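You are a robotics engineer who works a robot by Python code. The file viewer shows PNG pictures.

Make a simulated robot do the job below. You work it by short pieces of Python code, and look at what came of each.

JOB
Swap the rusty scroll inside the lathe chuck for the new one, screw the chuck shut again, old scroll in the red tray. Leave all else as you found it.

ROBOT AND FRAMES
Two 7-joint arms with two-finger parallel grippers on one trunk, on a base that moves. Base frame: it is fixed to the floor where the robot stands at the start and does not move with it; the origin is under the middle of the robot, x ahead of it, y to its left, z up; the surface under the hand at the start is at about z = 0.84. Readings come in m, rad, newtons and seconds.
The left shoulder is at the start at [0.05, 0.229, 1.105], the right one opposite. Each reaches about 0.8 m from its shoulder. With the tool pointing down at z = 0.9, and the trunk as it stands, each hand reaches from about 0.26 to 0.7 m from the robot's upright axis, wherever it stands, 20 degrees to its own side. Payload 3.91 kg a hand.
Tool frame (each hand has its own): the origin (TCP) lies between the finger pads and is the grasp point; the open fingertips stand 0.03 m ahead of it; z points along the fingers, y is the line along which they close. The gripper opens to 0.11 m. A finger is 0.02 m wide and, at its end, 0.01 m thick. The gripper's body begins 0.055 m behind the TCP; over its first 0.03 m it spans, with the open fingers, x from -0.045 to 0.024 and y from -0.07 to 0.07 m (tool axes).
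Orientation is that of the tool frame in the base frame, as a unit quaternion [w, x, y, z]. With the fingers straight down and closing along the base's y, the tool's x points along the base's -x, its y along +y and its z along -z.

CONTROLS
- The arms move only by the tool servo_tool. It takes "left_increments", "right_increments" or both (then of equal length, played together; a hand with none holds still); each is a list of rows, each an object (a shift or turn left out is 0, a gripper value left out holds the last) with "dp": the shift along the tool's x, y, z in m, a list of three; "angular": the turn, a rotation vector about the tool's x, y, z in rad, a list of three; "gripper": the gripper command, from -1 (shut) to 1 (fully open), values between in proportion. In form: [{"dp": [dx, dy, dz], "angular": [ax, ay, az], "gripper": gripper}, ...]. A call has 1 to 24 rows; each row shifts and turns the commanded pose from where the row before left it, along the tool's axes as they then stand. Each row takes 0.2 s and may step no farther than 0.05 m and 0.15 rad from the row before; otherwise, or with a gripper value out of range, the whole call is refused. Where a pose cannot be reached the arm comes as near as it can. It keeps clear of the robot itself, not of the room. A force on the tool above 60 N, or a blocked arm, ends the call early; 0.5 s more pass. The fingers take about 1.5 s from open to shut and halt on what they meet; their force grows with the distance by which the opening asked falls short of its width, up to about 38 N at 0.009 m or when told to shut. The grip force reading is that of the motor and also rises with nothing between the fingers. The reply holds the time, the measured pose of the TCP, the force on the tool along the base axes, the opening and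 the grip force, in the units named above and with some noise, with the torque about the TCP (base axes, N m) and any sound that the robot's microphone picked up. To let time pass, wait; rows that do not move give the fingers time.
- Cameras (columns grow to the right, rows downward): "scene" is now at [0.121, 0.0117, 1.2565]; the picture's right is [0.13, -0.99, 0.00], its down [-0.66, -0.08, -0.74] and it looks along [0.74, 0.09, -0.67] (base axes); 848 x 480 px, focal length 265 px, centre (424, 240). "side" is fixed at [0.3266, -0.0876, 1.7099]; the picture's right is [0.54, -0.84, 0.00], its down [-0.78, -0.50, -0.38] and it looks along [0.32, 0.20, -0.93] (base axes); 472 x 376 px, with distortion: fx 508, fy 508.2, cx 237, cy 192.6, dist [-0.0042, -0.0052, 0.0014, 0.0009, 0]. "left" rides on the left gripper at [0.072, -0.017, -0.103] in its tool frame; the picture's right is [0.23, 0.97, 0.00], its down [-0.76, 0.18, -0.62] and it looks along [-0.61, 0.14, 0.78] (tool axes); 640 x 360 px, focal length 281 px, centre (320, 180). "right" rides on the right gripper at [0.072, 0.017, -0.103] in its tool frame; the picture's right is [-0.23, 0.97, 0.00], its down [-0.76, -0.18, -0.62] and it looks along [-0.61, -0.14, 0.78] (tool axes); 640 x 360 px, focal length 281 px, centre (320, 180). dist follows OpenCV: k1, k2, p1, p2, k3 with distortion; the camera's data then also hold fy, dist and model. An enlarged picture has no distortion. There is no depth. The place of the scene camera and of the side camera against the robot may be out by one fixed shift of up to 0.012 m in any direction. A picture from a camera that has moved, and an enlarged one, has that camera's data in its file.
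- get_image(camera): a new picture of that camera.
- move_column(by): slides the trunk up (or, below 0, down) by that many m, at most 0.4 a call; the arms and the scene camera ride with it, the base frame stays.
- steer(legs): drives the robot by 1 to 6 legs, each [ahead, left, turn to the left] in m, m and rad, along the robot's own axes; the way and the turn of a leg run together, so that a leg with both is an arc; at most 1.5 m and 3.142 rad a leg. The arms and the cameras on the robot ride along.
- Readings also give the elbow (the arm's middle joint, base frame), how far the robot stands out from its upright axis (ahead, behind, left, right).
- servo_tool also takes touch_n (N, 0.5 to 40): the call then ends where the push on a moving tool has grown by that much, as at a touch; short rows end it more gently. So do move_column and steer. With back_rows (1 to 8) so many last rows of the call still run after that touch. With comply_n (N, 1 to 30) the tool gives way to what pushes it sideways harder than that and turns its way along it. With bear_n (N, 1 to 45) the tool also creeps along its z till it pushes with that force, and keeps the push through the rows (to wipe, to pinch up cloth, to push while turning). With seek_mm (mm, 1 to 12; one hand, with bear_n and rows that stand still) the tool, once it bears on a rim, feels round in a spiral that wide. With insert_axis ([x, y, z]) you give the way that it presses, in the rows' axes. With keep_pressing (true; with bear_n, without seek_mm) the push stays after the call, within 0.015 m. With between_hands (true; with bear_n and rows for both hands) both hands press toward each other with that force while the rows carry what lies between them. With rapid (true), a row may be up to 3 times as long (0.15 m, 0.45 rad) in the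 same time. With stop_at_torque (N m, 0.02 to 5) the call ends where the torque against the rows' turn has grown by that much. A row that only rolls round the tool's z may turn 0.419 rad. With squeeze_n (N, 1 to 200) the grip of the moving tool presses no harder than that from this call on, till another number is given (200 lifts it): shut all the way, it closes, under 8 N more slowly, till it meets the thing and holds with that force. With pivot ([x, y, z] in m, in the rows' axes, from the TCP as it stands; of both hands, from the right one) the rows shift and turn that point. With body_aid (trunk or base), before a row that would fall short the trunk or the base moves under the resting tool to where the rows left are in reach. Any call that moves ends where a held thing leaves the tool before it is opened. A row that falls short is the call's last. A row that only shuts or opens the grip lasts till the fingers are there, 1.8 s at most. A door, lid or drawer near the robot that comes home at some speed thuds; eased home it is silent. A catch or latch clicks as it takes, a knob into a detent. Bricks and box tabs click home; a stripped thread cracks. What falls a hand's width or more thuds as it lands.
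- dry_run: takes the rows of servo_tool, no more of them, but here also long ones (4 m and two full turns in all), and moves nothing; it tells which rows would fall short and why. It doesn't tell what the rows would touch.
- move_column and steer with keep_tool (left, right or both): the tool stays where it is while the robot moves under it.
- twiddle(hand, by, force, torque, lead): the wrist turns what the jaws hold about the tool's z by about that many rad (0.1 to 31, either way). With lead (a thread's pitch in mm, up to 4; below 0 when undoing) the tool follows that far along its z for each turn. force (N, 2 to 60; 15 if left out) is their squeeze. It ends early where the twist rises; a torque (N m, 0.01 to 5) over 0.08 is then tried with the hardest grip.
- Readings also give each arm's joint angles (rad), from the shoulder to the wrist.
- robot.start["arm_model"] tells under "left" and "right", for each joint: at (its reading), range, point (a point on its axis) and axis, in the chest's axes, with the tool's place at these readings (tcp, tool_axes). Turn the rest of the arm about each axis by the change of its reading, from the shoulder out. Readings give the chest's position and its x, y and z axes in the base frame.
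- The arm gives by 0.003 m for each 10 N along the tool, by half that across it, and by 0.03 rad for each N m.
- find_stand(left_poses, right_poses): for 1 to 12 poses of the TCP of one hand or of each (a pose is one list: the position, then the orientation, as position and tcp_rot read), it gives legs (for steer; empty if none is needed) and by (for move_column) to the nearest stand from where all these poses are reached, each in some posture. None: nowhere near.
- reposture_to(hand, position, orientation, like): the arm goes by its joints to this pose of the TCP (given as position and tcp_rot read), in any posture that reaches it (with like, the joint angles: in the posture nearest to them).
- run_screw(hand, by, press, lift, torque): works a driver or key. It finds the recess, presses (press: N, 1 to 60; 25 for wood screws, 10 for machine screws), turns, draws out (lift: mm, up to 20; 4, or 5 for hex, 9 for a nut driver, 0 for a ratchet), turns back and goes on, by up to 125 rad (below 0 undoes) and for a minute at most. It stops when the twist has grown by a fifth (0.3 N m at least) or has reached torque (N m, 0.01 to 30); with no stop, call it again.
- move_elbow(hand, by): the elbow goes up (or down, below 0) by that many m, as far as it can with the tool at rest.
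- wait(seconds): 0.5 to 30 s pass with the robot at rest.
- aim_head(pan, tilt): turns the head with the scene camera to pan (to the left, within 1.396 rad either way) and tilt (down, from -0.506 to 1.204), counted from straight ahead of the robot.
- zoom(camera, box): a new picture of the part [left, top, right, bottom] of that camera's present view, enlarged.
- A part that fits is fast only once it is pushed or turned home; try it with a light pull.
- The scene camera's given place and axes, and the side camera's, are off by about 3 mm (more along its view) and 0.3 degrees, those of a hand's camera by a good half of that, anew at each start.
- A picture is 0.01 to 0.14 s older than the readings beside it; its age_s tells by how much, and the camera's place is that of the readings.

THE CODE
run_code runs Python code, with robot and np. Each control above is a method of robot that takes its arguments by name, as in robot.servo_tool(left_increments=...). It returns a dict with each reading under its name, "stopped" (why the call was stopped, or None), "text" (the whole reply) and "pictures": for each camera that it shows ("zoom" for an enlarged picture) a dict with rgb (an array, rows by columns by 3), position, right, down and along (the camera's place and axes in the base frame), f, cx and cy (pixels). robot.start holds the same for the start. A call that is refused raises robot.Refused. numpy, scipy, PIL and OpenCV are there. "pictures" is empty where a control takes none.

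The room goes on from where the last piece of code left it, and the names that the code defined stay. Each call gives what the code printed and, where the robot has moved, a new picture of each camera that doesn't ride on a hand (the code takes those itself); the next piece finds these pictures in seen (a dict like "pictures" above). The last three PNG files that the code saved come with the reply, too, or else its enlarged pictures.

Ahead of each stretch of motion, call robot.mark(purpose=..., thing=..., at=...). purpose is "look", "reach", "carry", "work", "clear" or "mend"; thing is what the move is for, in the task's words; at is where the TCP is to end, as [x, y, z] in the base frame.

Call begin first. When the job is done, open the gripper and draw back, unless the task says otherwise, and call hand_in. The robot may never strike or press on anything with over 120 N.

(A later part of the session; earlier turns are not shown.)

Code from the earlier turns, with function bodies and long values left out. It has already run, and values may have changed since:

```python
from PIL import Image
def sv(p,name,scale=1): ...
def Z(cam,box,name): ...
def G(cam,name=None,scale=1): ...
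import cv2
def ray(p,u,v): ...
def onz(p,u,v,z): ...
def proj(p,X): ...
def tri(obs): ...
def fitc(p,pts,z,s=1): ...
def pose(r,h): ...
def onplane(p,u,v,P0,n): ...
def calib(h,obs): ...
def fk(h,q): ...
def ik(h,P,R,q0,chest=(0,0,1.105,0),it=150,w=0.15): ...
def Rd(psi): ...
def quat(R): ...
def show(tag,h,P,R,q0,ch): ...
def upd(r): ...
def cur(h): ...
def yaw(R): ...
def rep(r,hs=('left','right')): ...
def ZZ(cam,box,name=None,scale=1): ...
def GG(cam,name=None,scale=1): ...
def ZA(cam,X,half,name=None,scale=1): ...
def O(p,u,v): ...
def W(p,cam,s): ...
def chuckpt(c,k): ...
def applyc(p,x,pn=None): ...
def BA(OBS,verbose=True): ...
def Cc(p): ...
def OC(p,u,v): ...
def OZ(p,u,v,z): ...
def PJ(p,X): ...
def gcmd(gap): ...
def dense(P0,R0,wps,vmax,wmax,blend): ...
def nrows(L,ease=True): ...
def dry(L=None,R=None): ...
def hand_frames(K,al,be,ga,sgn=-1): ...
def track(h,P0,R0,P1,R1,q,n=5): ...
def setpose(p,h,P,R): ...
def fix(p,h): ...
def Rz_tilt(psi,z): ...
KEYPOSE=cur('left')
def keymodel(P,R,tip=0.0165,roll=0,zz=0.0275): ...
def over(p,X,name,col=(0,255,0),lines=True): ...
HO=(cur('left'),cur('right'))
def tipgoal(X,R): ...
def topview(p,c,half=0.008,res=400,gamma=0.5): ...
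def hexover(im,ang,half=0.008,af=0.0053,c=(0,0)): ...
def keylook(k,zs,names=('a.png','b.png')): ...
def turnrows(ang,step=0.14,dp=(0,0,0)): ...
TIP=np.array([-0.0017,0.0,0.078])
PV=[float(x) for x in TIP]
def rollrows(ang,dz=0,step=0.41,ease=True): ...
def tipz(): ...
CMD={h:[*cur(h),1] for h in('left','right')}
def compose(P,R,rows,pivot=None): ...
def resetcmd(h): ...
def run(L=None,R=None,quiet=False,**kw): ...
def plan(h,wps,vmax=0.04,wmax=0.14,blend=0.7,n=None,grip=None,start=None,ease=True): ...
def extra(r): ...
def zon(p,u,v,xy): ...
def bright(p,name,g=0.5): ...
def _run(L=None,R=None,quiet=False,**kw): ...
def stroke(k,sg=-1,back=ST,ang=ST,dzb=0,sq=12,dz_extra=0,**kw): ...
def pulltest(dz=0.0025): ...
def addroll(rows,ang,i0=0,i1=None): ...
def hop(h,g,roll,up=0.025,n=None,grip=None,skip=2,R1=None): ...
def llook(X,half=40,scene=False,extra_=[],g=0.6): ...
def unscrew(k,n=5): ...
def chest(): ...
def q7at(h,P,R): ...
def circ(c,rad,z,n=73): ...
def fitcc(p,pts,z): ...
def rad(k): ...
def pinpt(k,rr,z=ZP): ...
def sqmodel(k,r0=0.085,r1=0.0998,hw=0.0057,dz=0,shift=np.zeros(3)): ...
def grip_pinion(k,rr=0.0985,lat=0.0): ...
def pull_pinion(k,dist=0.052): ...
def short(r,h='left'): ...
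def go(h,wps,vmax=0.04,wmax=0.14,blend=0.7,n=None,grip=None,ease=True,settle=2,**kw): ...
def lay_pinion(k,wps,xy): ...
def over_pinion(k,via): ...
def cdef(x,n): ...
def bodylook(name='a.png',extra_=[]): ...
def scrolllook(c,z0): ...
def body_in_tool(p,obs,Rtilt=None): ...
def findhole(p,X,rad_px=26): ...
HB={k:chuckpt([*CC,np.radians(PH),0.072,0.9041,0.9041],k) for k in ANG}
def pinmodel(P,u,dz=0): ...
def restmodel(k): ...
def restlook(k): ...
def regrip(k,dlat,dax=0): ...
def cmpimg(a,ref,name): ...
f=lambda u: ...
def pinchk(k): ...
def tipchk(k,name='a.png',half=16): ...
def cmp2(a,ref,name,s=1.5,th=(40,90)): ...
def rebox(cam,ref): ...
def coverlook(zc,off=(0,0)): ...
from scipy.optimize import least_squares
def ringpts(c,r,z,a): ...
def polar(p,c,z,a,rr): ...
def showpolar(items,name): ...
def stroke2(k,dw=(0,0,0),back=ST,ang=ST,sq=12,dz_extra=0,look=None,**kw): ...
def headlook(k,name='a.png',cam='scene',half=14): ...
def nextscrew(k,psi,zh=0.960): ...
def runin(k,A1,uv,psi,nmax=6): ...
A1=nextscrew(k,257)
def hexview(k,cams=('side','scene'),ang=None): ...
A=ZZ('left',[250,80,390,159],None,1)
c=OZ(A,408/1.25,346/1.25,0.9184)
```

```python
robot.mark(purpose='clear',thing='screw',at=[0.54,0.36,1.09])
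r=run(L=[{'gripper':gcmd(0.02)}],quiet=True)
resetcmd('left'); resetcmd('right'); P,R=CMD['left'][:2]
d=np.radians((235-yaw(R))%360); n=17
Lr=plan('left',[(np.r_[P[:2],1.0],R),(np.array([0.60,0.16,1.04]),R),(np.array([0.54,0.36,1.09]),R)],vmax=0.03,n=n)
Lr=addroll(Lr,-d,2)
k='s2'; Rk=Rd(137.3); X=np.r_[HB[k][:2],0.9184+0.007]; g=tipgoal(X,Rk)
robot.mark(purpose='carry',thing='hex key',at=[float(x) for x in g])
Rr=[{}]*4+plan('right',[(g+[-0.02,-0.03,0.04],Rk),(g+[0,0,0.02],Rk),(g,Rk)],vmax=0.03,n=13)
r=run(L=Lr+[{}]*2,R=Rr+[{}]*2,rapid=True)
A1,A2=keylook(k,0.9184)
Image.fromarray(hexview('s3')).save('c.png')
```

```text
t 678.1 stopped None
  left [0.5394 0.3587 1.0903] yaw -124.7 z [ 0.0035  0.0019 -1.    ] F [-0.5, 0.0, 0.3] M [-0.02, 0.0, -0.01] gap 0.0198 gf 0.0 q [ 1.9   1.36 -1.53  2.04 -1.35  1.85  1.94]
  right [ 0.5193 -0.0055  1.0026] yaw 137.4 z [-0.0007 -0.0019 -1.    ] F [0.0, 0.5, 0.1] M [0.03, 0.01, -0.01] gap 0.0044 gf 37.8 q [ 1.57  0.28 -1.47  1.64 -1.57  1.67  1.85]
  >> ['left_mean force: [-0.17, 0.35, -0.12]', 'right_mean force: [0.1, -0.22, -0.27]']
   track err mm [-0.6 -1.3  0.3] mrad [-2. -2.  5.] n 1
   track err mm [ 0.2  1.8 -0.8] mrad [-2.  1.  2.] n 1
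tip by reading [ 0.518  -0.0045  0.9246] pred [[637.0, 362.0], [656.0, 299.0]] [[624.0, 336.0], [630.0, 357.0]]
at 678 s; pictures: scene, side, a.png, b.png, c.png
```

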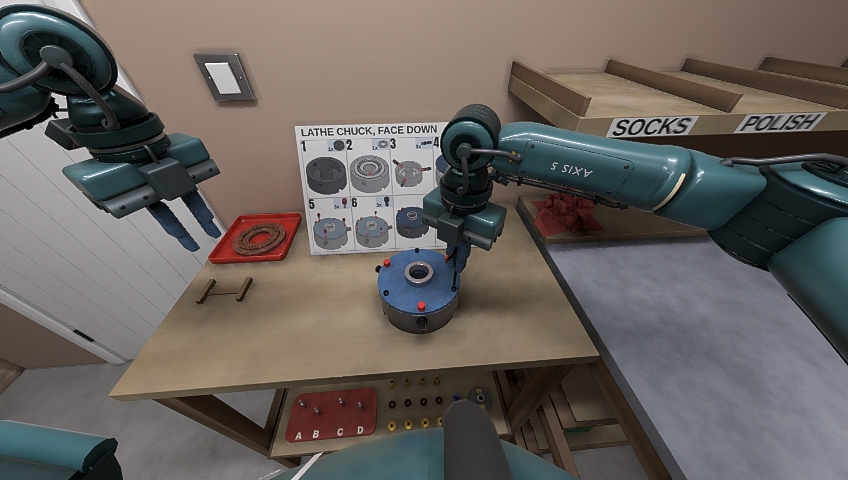

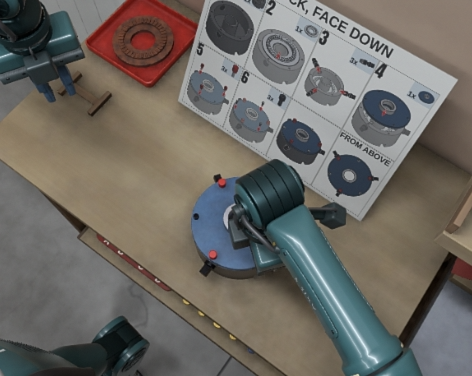

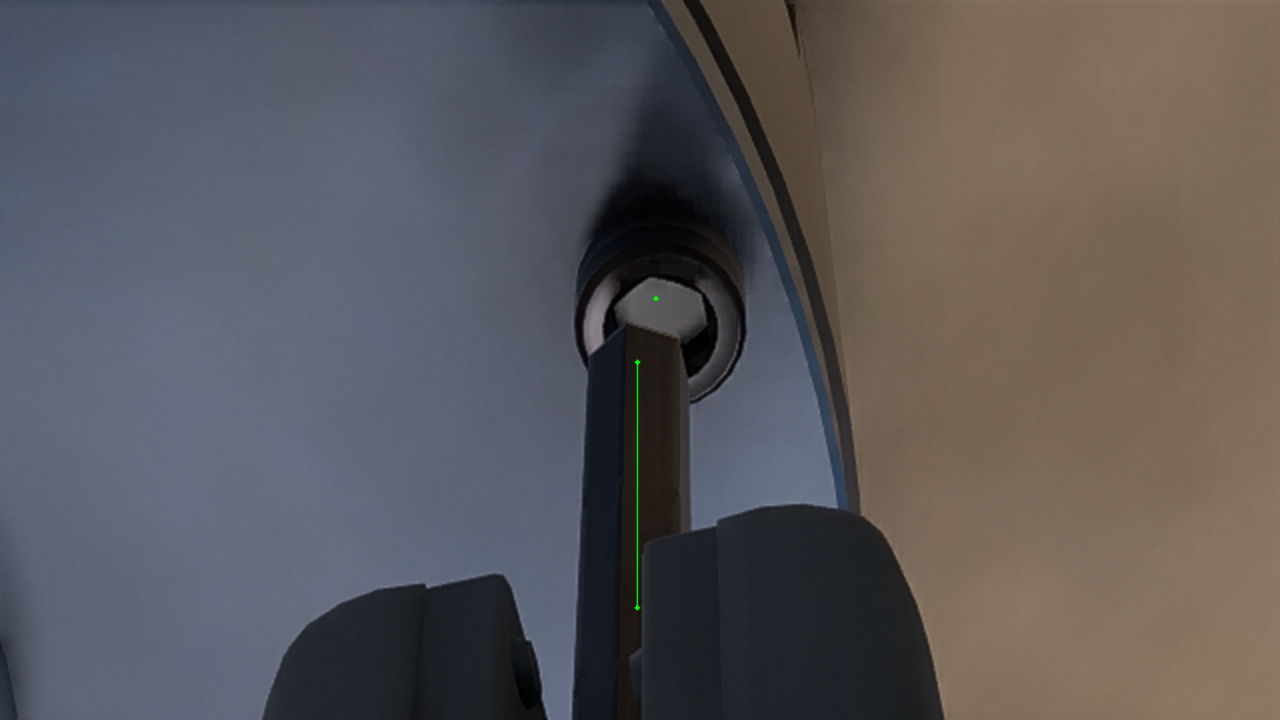

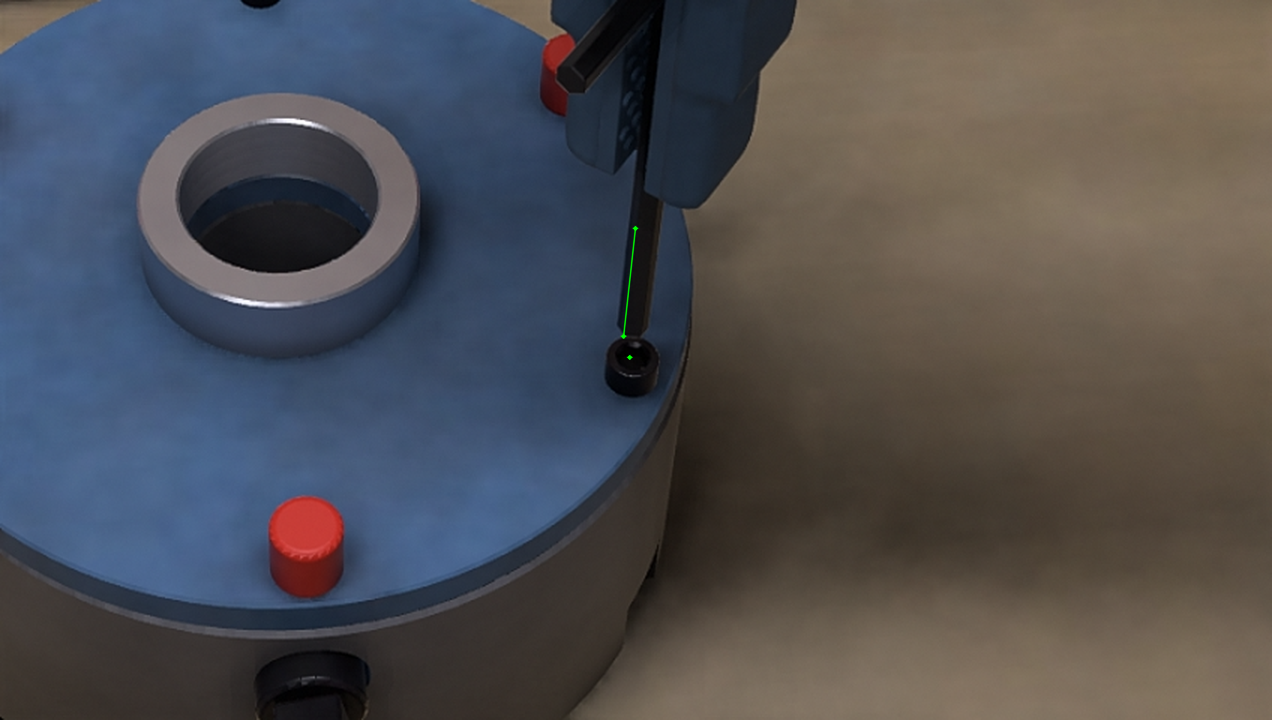

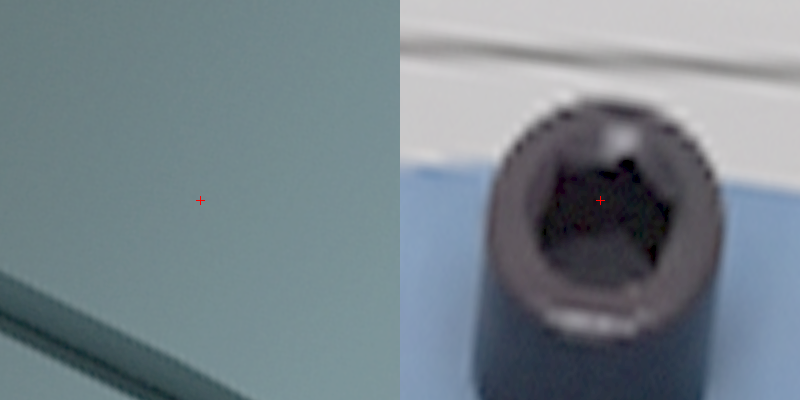

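```python
def keylook2(k):
    P,R=cur('right'); tipw=P+R@TIP; c=np.r_[HB[k][:2],0.9184]
    A1=ZA('right',tipw,30,None,2); A2=ZA('scene',c+[0,0,0.003],9,None,1.25)
    for p,n in((A1,'a.png'),(A2,'b.png')):
        B=dict(p); B['rgb']=(255*(np.asarray(p['rgb'])/255.)**0.55).astype(np.uint8); over(B,[c[None]] if n=='b.png' else [tipw[None]],n)
    print('tip by reading',tipw,'pred',PJ(A1,[tipw,c]).round(0).tolist(),PJ(A2,[tipw,c]).round(0).tolist())
    return A1,A2
def relfit(k,A1,t1,s1,A2,t2,s2):
    c=np.r_[HB[k][:2],0.9184]
    def res(d):
        return np.r_[(PJ(A1,c+d)[0]-PJ(A1,c)[0]-(np.array(t1)-s1))/4,(PJ(A2,c+d)[0]-PJ(A2,c)[0]-(np.array(t2)-s2))/3]
    o=least_squares(res,np.zeros(3),x_scale=1e-3); print('tip - socket mm',np.round(o.x*1000,2),'res',o.fun.round(1)); return o.x
A1,A2=keylook2(k)
```

```text
tip by reading [ 0.518  -0.0045  0.9246] pred [[637.0, 362.0], [656.0, 297.0]] [[495.0, 273.0], [508.0, 314.0]]
at 678 s; pictures: a.png, b.png
```

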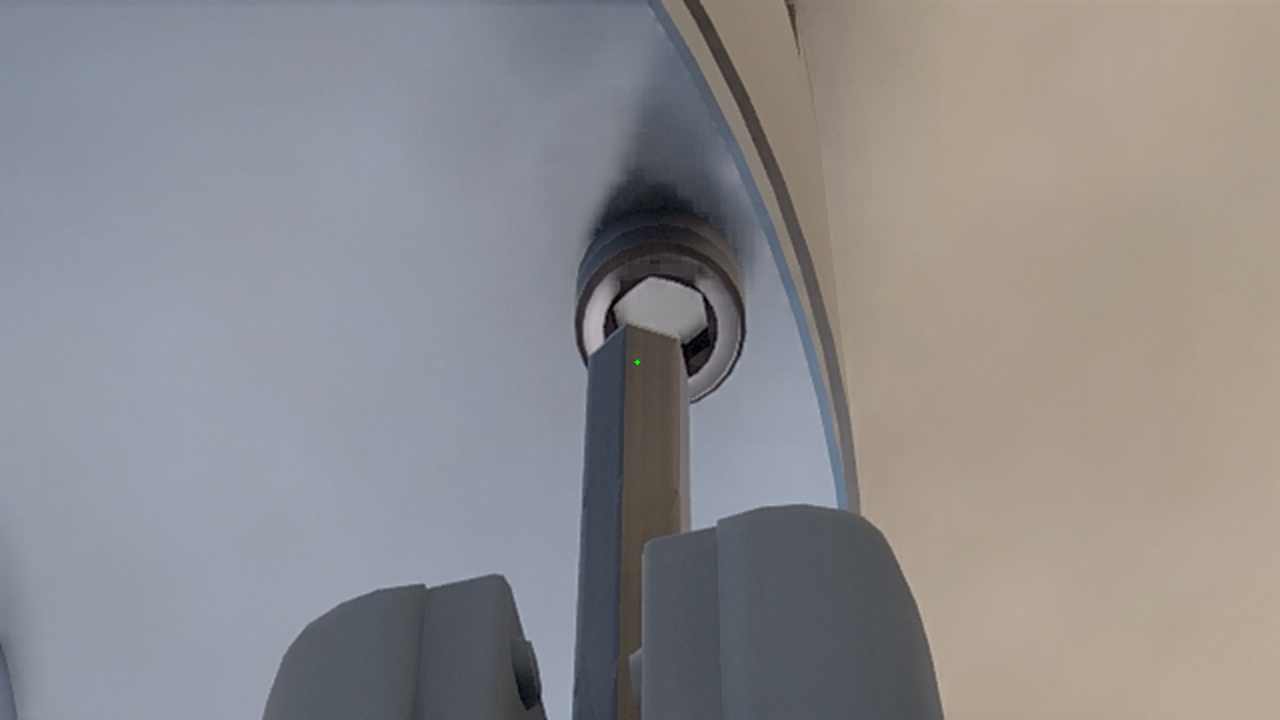

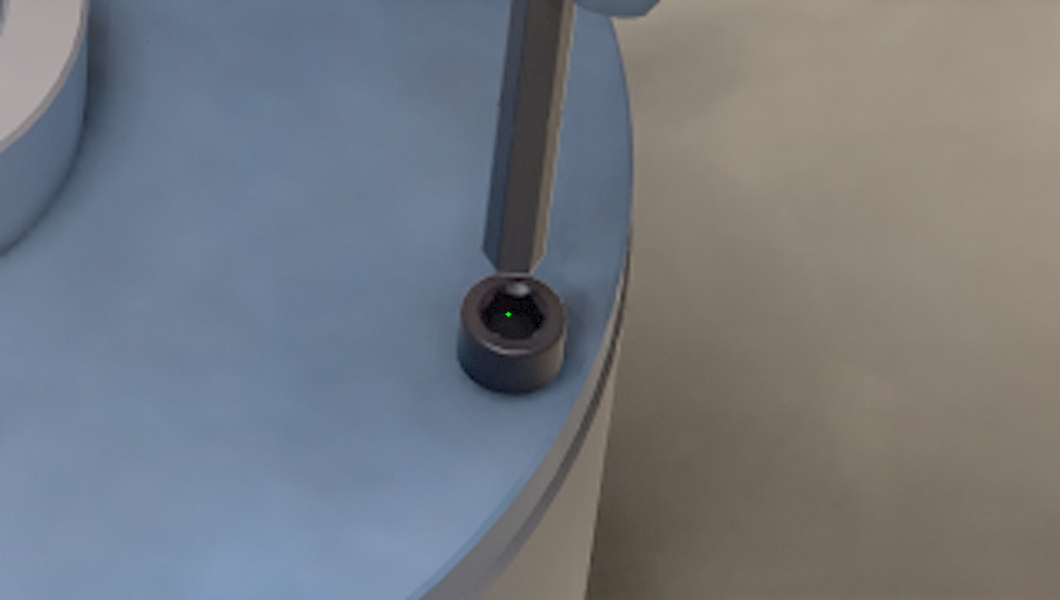

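```python
d=relfit(k,A1,(637,365),(661,327),A2,(513.5,251),(514,313))
```

```text
tip - socket mm [1.48 0.23 7.22] res [-0.1  0.   0.1  0. ]
at 678 s; pictures: none, as the robot has not moved
```

```python
def kshift(dw,n=2,still=2,**kw):
    R=CMD['right'][1]; rows=[{'dp':[float(x) for x in R.T@np.array(dw)/n]} for i in range(n)]+[{}]*still
    r=run(R=rows,quiet=True,**kw); short(r,'right'); print('   tip',tipz()); return r
kshift([-d[0],-d[1],-0.0045])
A1,A2=keylook2(k)
```

```text
t 679.0  [ 0.5168 -0.0073  0.9997] yaw 137 F [-0.4, -0.1, -0.6] M [0.02, 0.0, 0.02] gap 0.0044 q7 1.857 ['right_mean force: [0.08, -0.25, 0.09]']
   tip [ 0.5155 -0.0063  0.9217]
tip by reading [ 0.5155 -0.0063  0.9217] pred [[637.0, 362.0], [601.0, 318.0]] [[520.0, 311.0], [510.0, 314.0]]
at 679 s; pictures: scene, side, a.png, b.png
```

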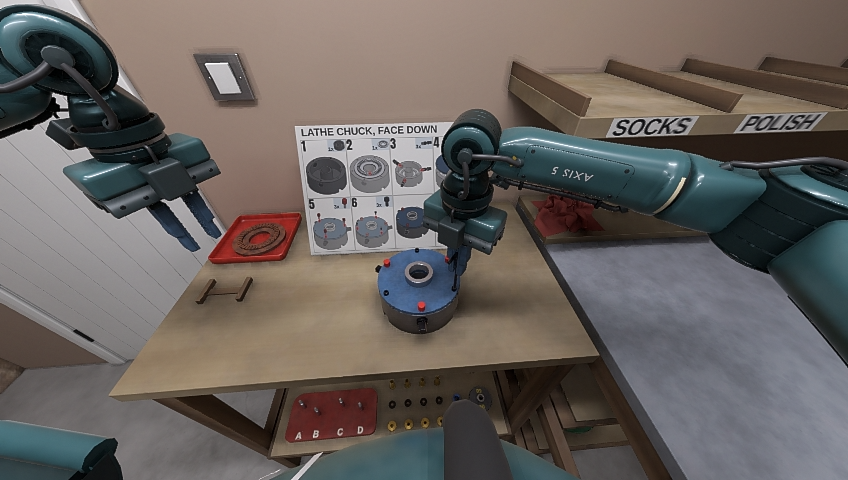

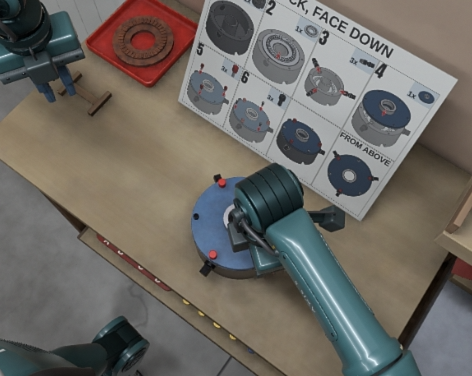

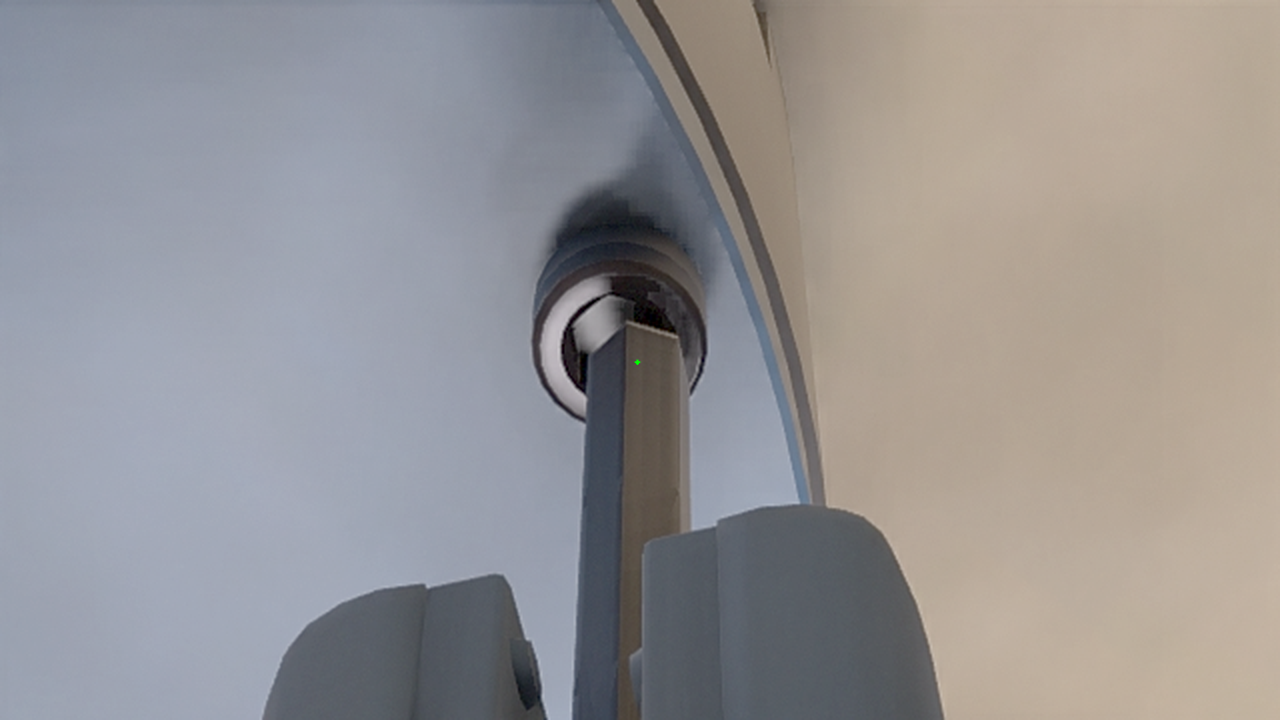

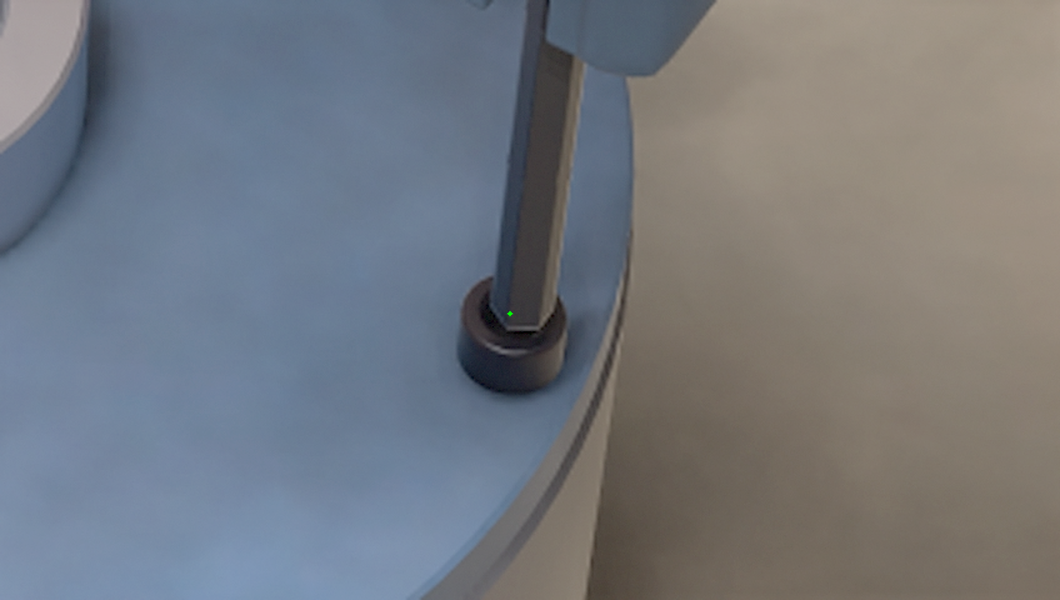

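```python
d=relfit(k,A1,(637,365),(619,343),A2,(524,307),(514,313))
kshift([-d[0]*0.85,-d[1]*0.85,0],n=1)
A1,A2=keylook2(k)
```

```text
tip - socket mm [-1.07 -0.37  2.28] res [ 0.4 -0.2 -0.6 -0.2]
  t 679.7  [ 0.5169 -0.0074  0.9999] yaw 137 F [-0.3, 0.3, 0.1] M [-0.02, 0.03, 0.0] gap 0.0044 q7 1.855 ['right_mean force: [0.04, -0.27, -0.18]']
   tip [ 0.5156 -0.0064  0.9219]
tip by reading [ 0.5156 -0.0064  0.9219] pred [[637.0, 362.0], [601.0, 319.0]] [[521.0, 309.0], [510.0, 314.0]]
at 680 s; pictures: scene, side, a.png, b.png
```

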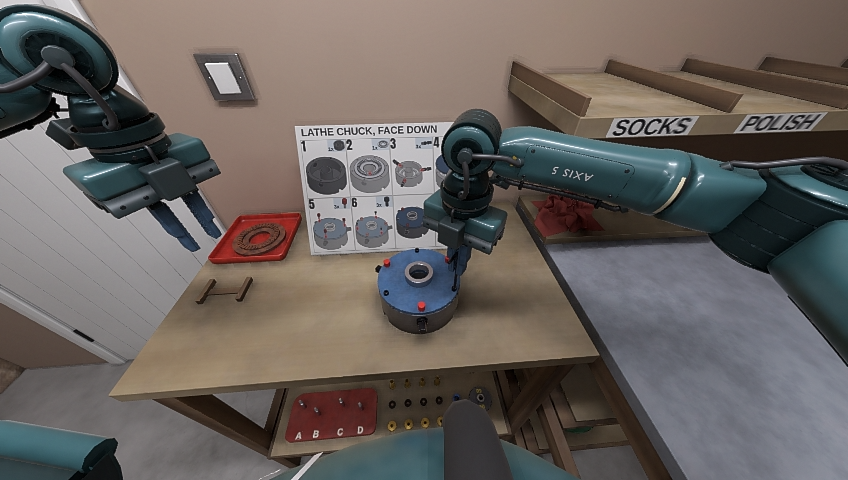

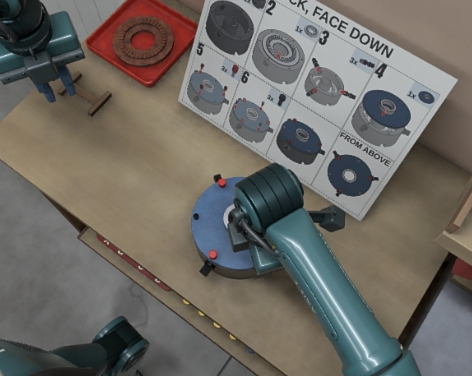

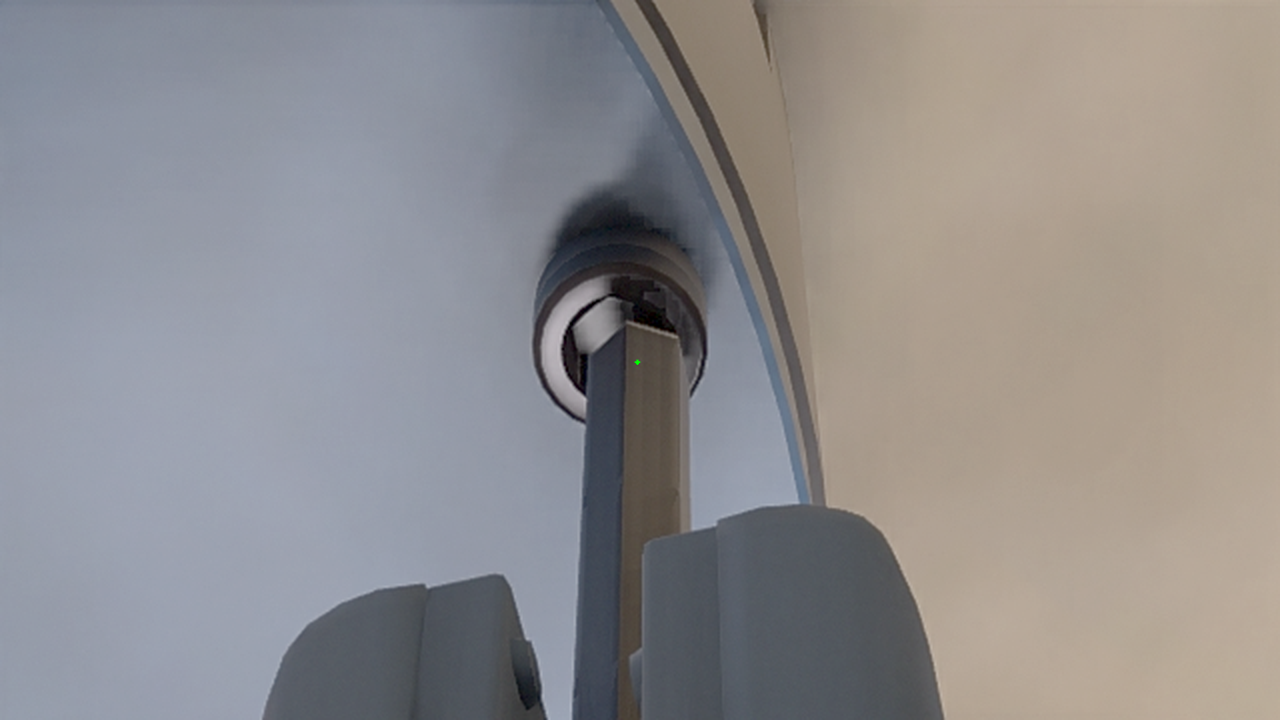

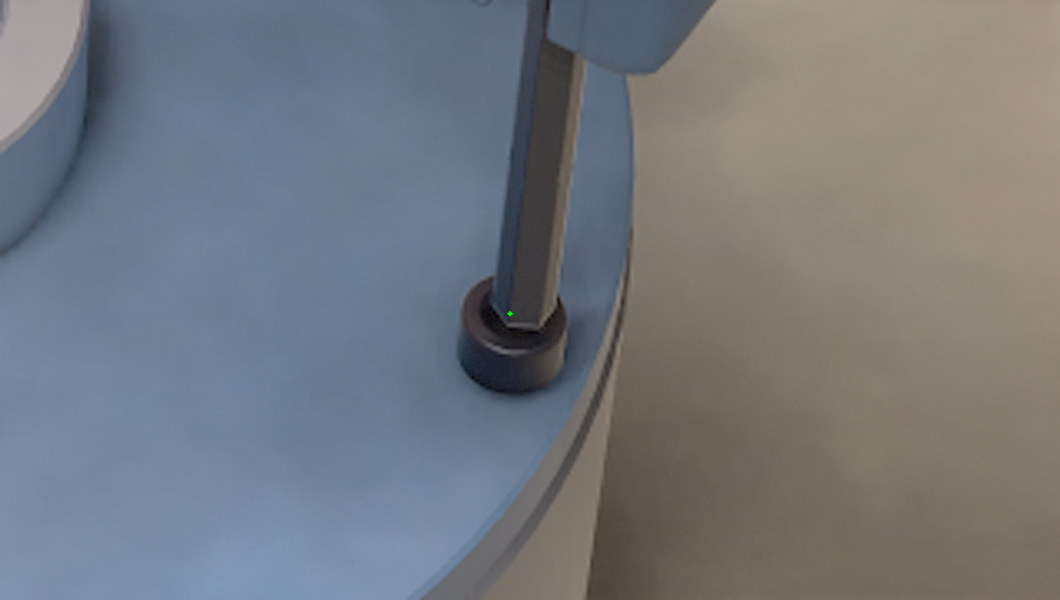

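```python
kshift([0.0007,0.0004,-0.0010],n=1)
A1,A2=keylook2(k)
```

```text
t 680.4  [ 0.519  -0.0062  0.9966] yaw 137 F [0.0, -0.3, 0.1] M [0.0, -0.01, -0.03] gap 0.0044 q7 1.854 ['right_mean force: [-0.03, -0.1, -0.44]']
   tip [ 0.5177 -0.0052  0.9186]
tip by reading [ 0.5177 -0.0052  0.9186] pred [[637.0, 362.0], [645.0, 345.0]] [[500.0, 315.0], [510.0, 314.0]]
at 680 s; pictures: scene, side, a.png, b.png
```

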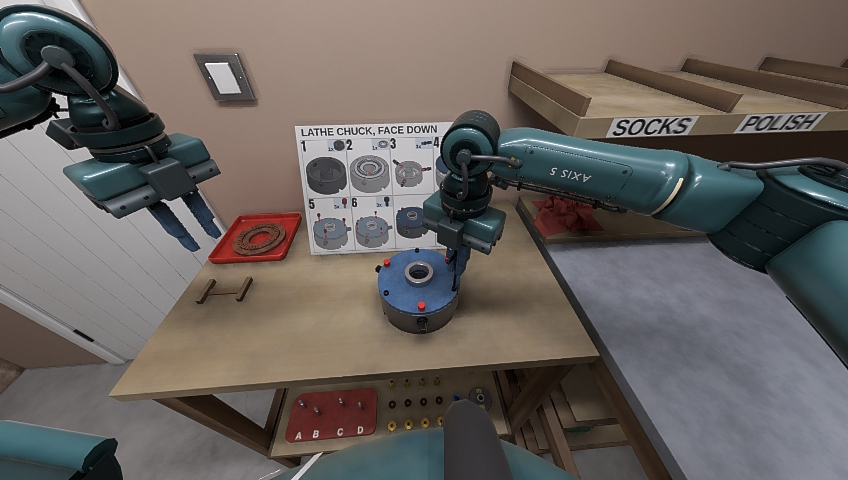

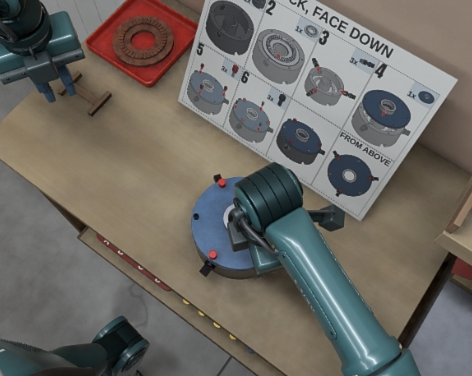

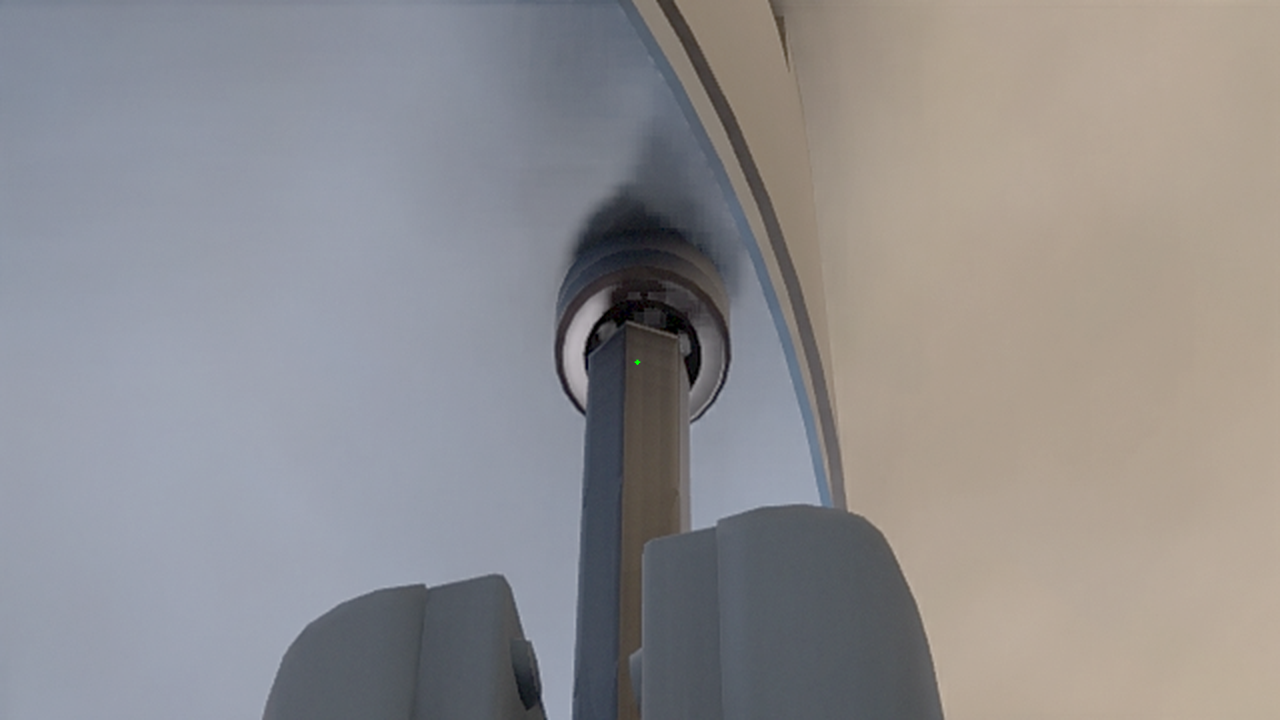

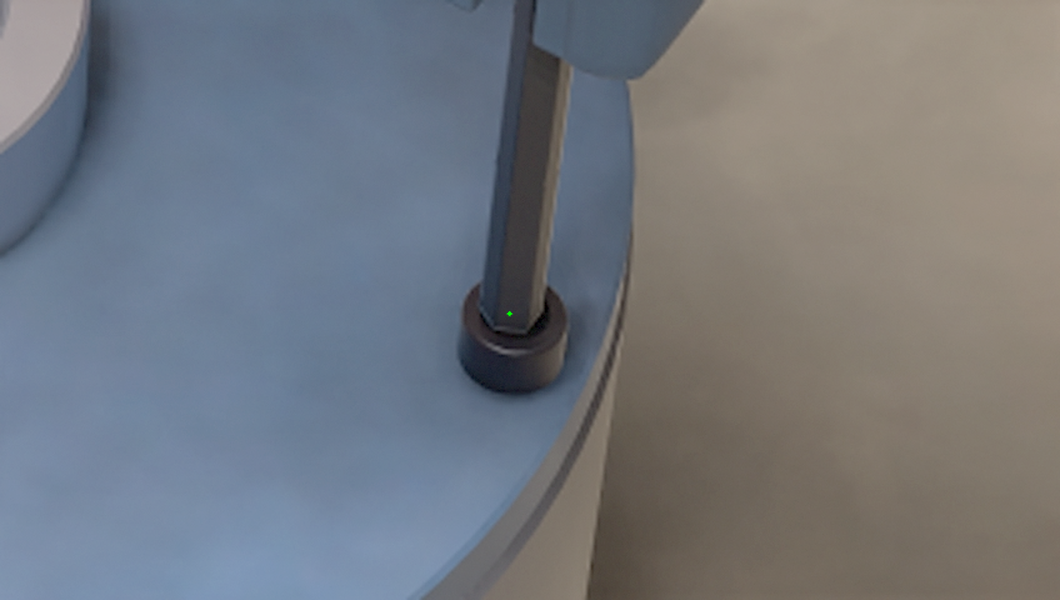

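```python
d=relfit(k,A1,(637,365),(643,350),A2,(512,310),(514,313))
robot.mark(purpose='work',thing='screw',at=[float(x) for x in tipgoal(np.r_[HB[k][:2],0.9146],Rk)])
R=CMD['right'][1]
rows=[{'dp':[float(x) for x in R.T@np.array([-d[0]*0.5,-d[1]*0.5,-0.001])]}]+[{'dp':[0,0,0.0013]}]*5
r=run(R=rows,touch_n=5,quiet=True); short(r,'right'); print(tipz())
A1,A2=keylook2(k)
```

```text
tip - socket mm [-0.1   0.49  0.79] res [ 0.6 -0.3 -0.8 -0.3]
  t 682.4 stopped in row 6 (right hand): the force [ 0.519  -0.0074  0.9938] yaw 137 F [0.2, 0.0, 0.6] M [-0.02, -0.02, 0.02] gap 0.0044 q7 1.854 []
[ 0.5177 -0.0064  0.9158]
tip by reading [ 0.5177 -0.0064  0.9158] pred [[637.0, 362.0], [633.0, 383.0]] [[511.0, 332.0], [510.0, 313.0]]
at 682 s; pictures: scene, side, a.png, b.png
```

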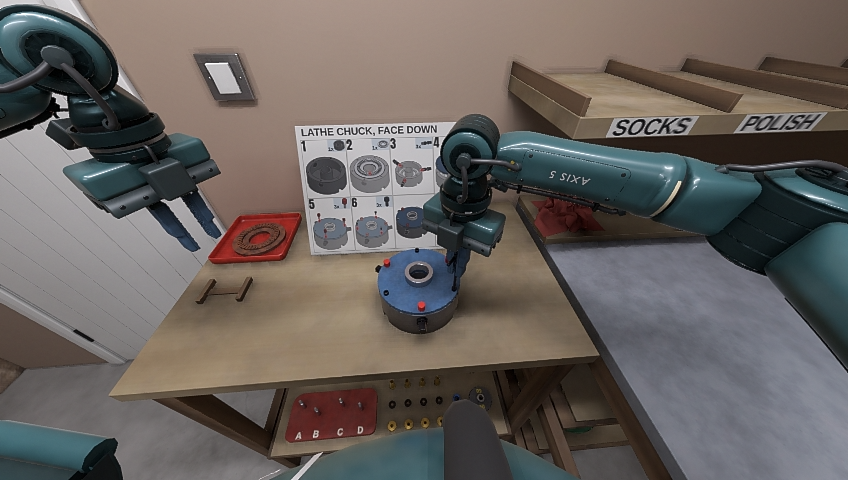

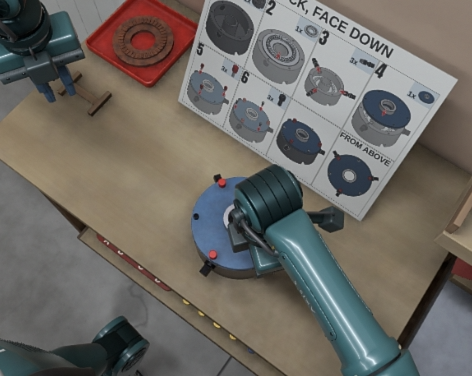

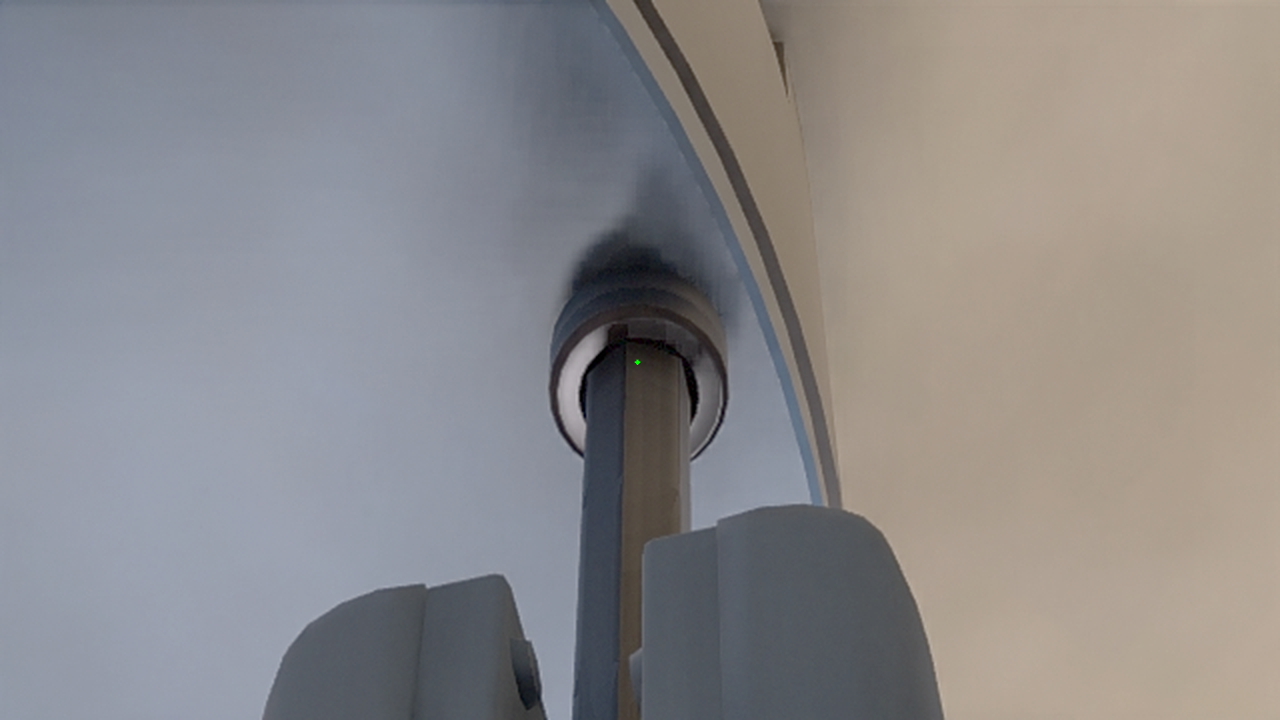

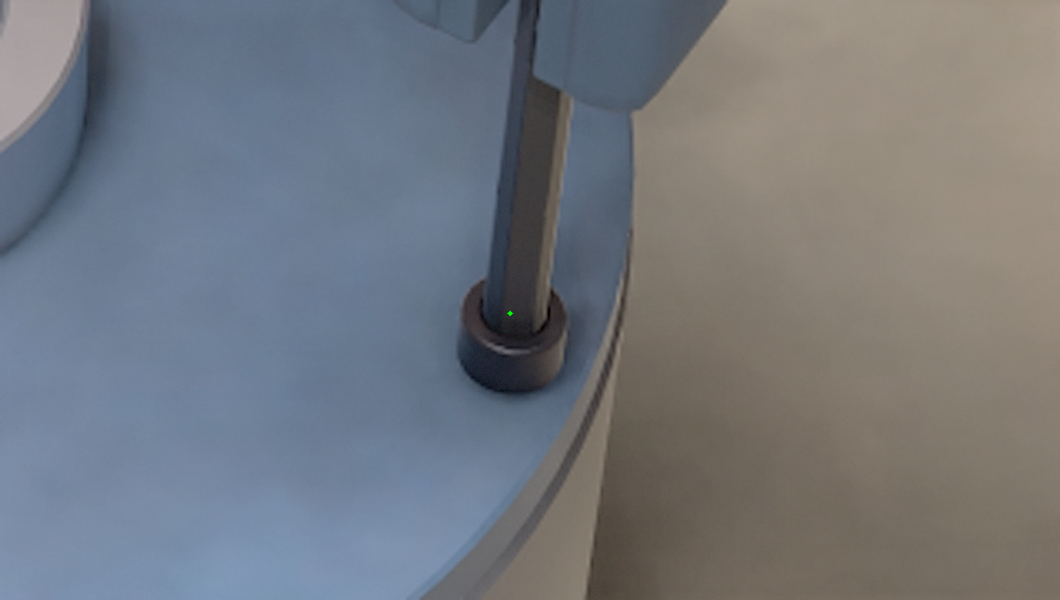

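```python
def tighten(tq=0.3,ang=1.6,step=0.07):
    y0=yaw(cur('right')[1]); n=int(ang/step)
    rows=[{'angular':[0,0,step],'dp':[0,0,0.0003 if i<2 else step/6.283*0.001]} for i in range(n)]
    r=run(R=rows,pivot=PV,stop_at_torque=tq,quiet=True); short(r,'right'); print('  turned',(y0-yaw(cur('right')[1]))%360,'tip',tipz(), r['stopped'], r['right_grasp_force'], extra(r)); return r
r=tighten()
A1,A2=keylook2(k)
```

```text
t 687.5  [ 0.5159 -0.0071  0.9921] yaw 49 F [1.0, 2.4, 3.8] M [0.14, -0.12, -0.01] gap 0.0044 q7 3.016 []
  turned 88.66617697662252 tip [ 0.5174 -0.0051  0.9141] None 38.7 ["right joints allow a turn about the tool's z of: [0.175, -6.283]"]
tip by reading [ 0.5174 -0.0051  0.9141] pred [[637.0, 362.0], [618.0, 390.0]] [[500.0, 351.0], [513.0, 318.0]]
at 688 s; pictures: scene, side, a.png, b.png
```

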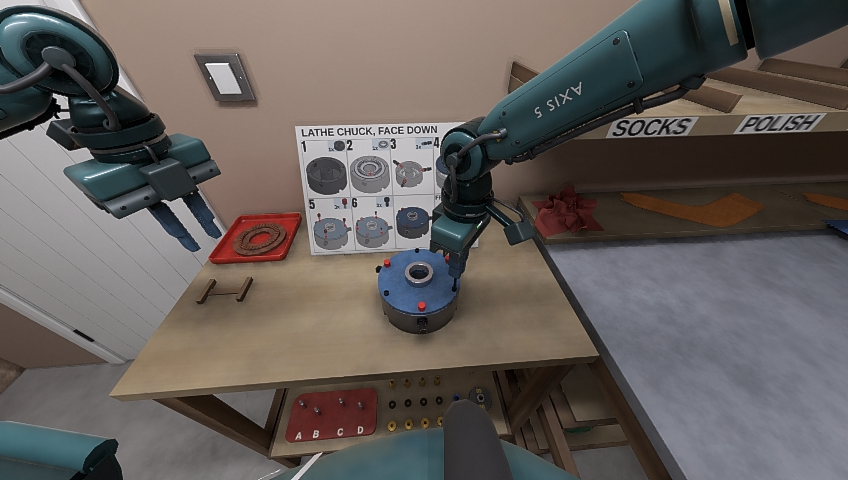

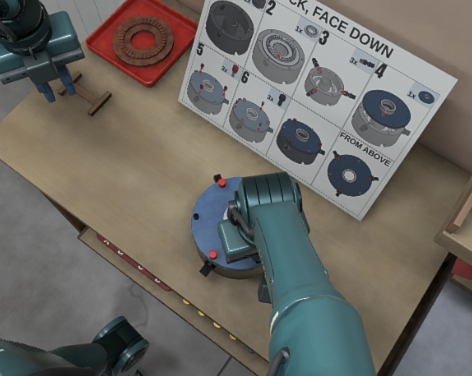

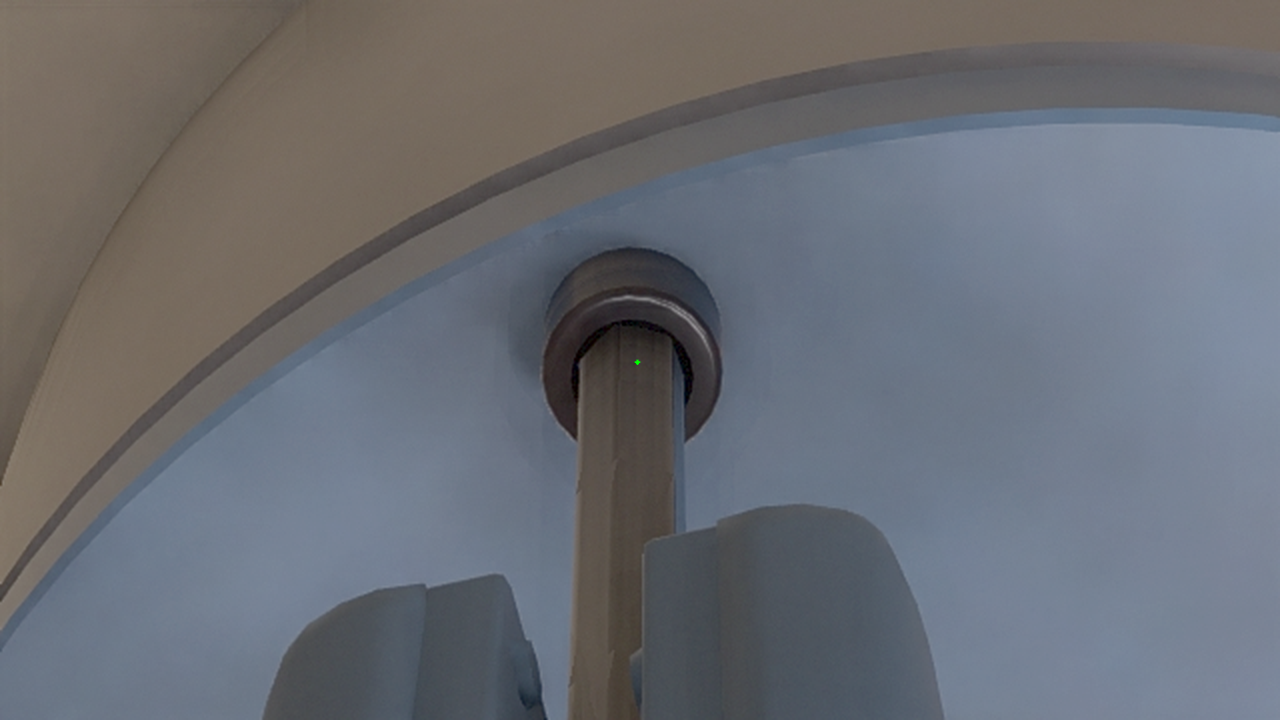

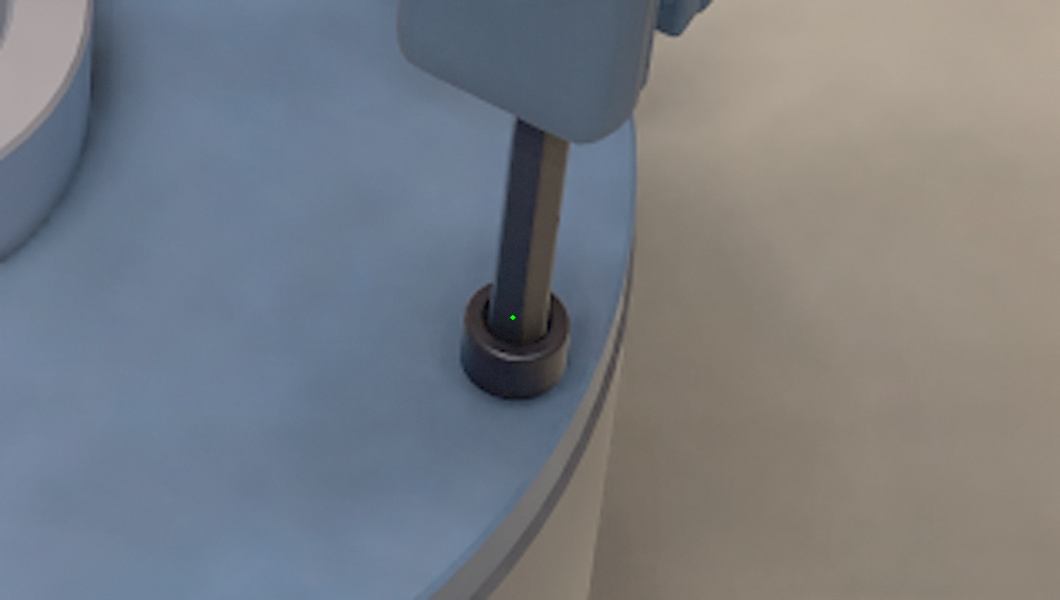

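```python
print(r['right_elbow'], r['right_joint angles'], cur('right')[1][:,2])
P,R=cur('right')
fing=[P+np.array([[-0.01,s*0.0022,0.03],[0.01,s*0.0022,0.03],[0.01,s*0.0122,0.03],[-0.01,s*0.0122,0.03],[-0.01,s*0.0022,0.03]])@R.T for s in(1,-1)]
p=ZA('scene',np.r_[HB[k][:2],0.955],28,None,1.5); B=dict(p); B['rgb']=(255*(np.asarray(p['rgb'])/255.)**0.55).astype(np.uint8)
over(B,fing+[P+np.array([TIP-[0,0,0.09],TIP])@R.T],'a.png')
print(robot.start['arm_model']['right'].keys() if isinstance(robot.start['arm_model']['right'],dict) else type(robot.start['arm_model']['right']))
print(robot.start['arm_model']['right'])
```

```text
[0.3274, -0.1594, 1.3646] [2.318, -0.042, -2.438, 1.669, -0.63, 0.864, 3.016] [ 0.0048  0.0088 -1.    ]
dict_keys(['at', 'range', 'point', 'axis', 'slides', 'tcp', 'tool_axes'])
{'at': [1.35979, 0.69953, -1.02154, 2.04169, -1.5303, 2.00992, -1.83504], 'range': [[-1.15192, 2.96706], [-0.40143, 2.56563], [-2.56563, 2.56563], [0.03491, 2.51327], [-2.86234, 2.86234], [-2.00713, 2.00713], [-3.00197, 3.00197]], 'point': [[0.05, -0.1646, 0.0], [0.05, -0.229, 0.0], [0.1196, -0.2889, -0.0149], [0.2949, -0.4155, -0.0418], [0.3368, -0.3372, -0.0002], [0.385, -0.159, 0.0865], [0.385, -0.159, 0.0315]], 'axis': [[0.0, -1.0, 0.0], [-0.2095, 0.0, -0.9778], [0.7482, -0.6438, -0.1603], [-0.15, -0.3995, 0.9044], [0.2365, 0.8737, 0.4252], [-0.9653, 0.2612, 0.0001], [-0.0001, 0.0, -1.0]], 'slides': [False, False, False, False, False, False, False], 'tcp': [0.385, -0.159, -0.1035], 'tool_axes': [[-1.0, 0.0001, 0.0001], [0.0001, 1.0, 0.0], [-0.0001, 0.0, -1.0]]}
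at 688 s; pictures: a.png
```

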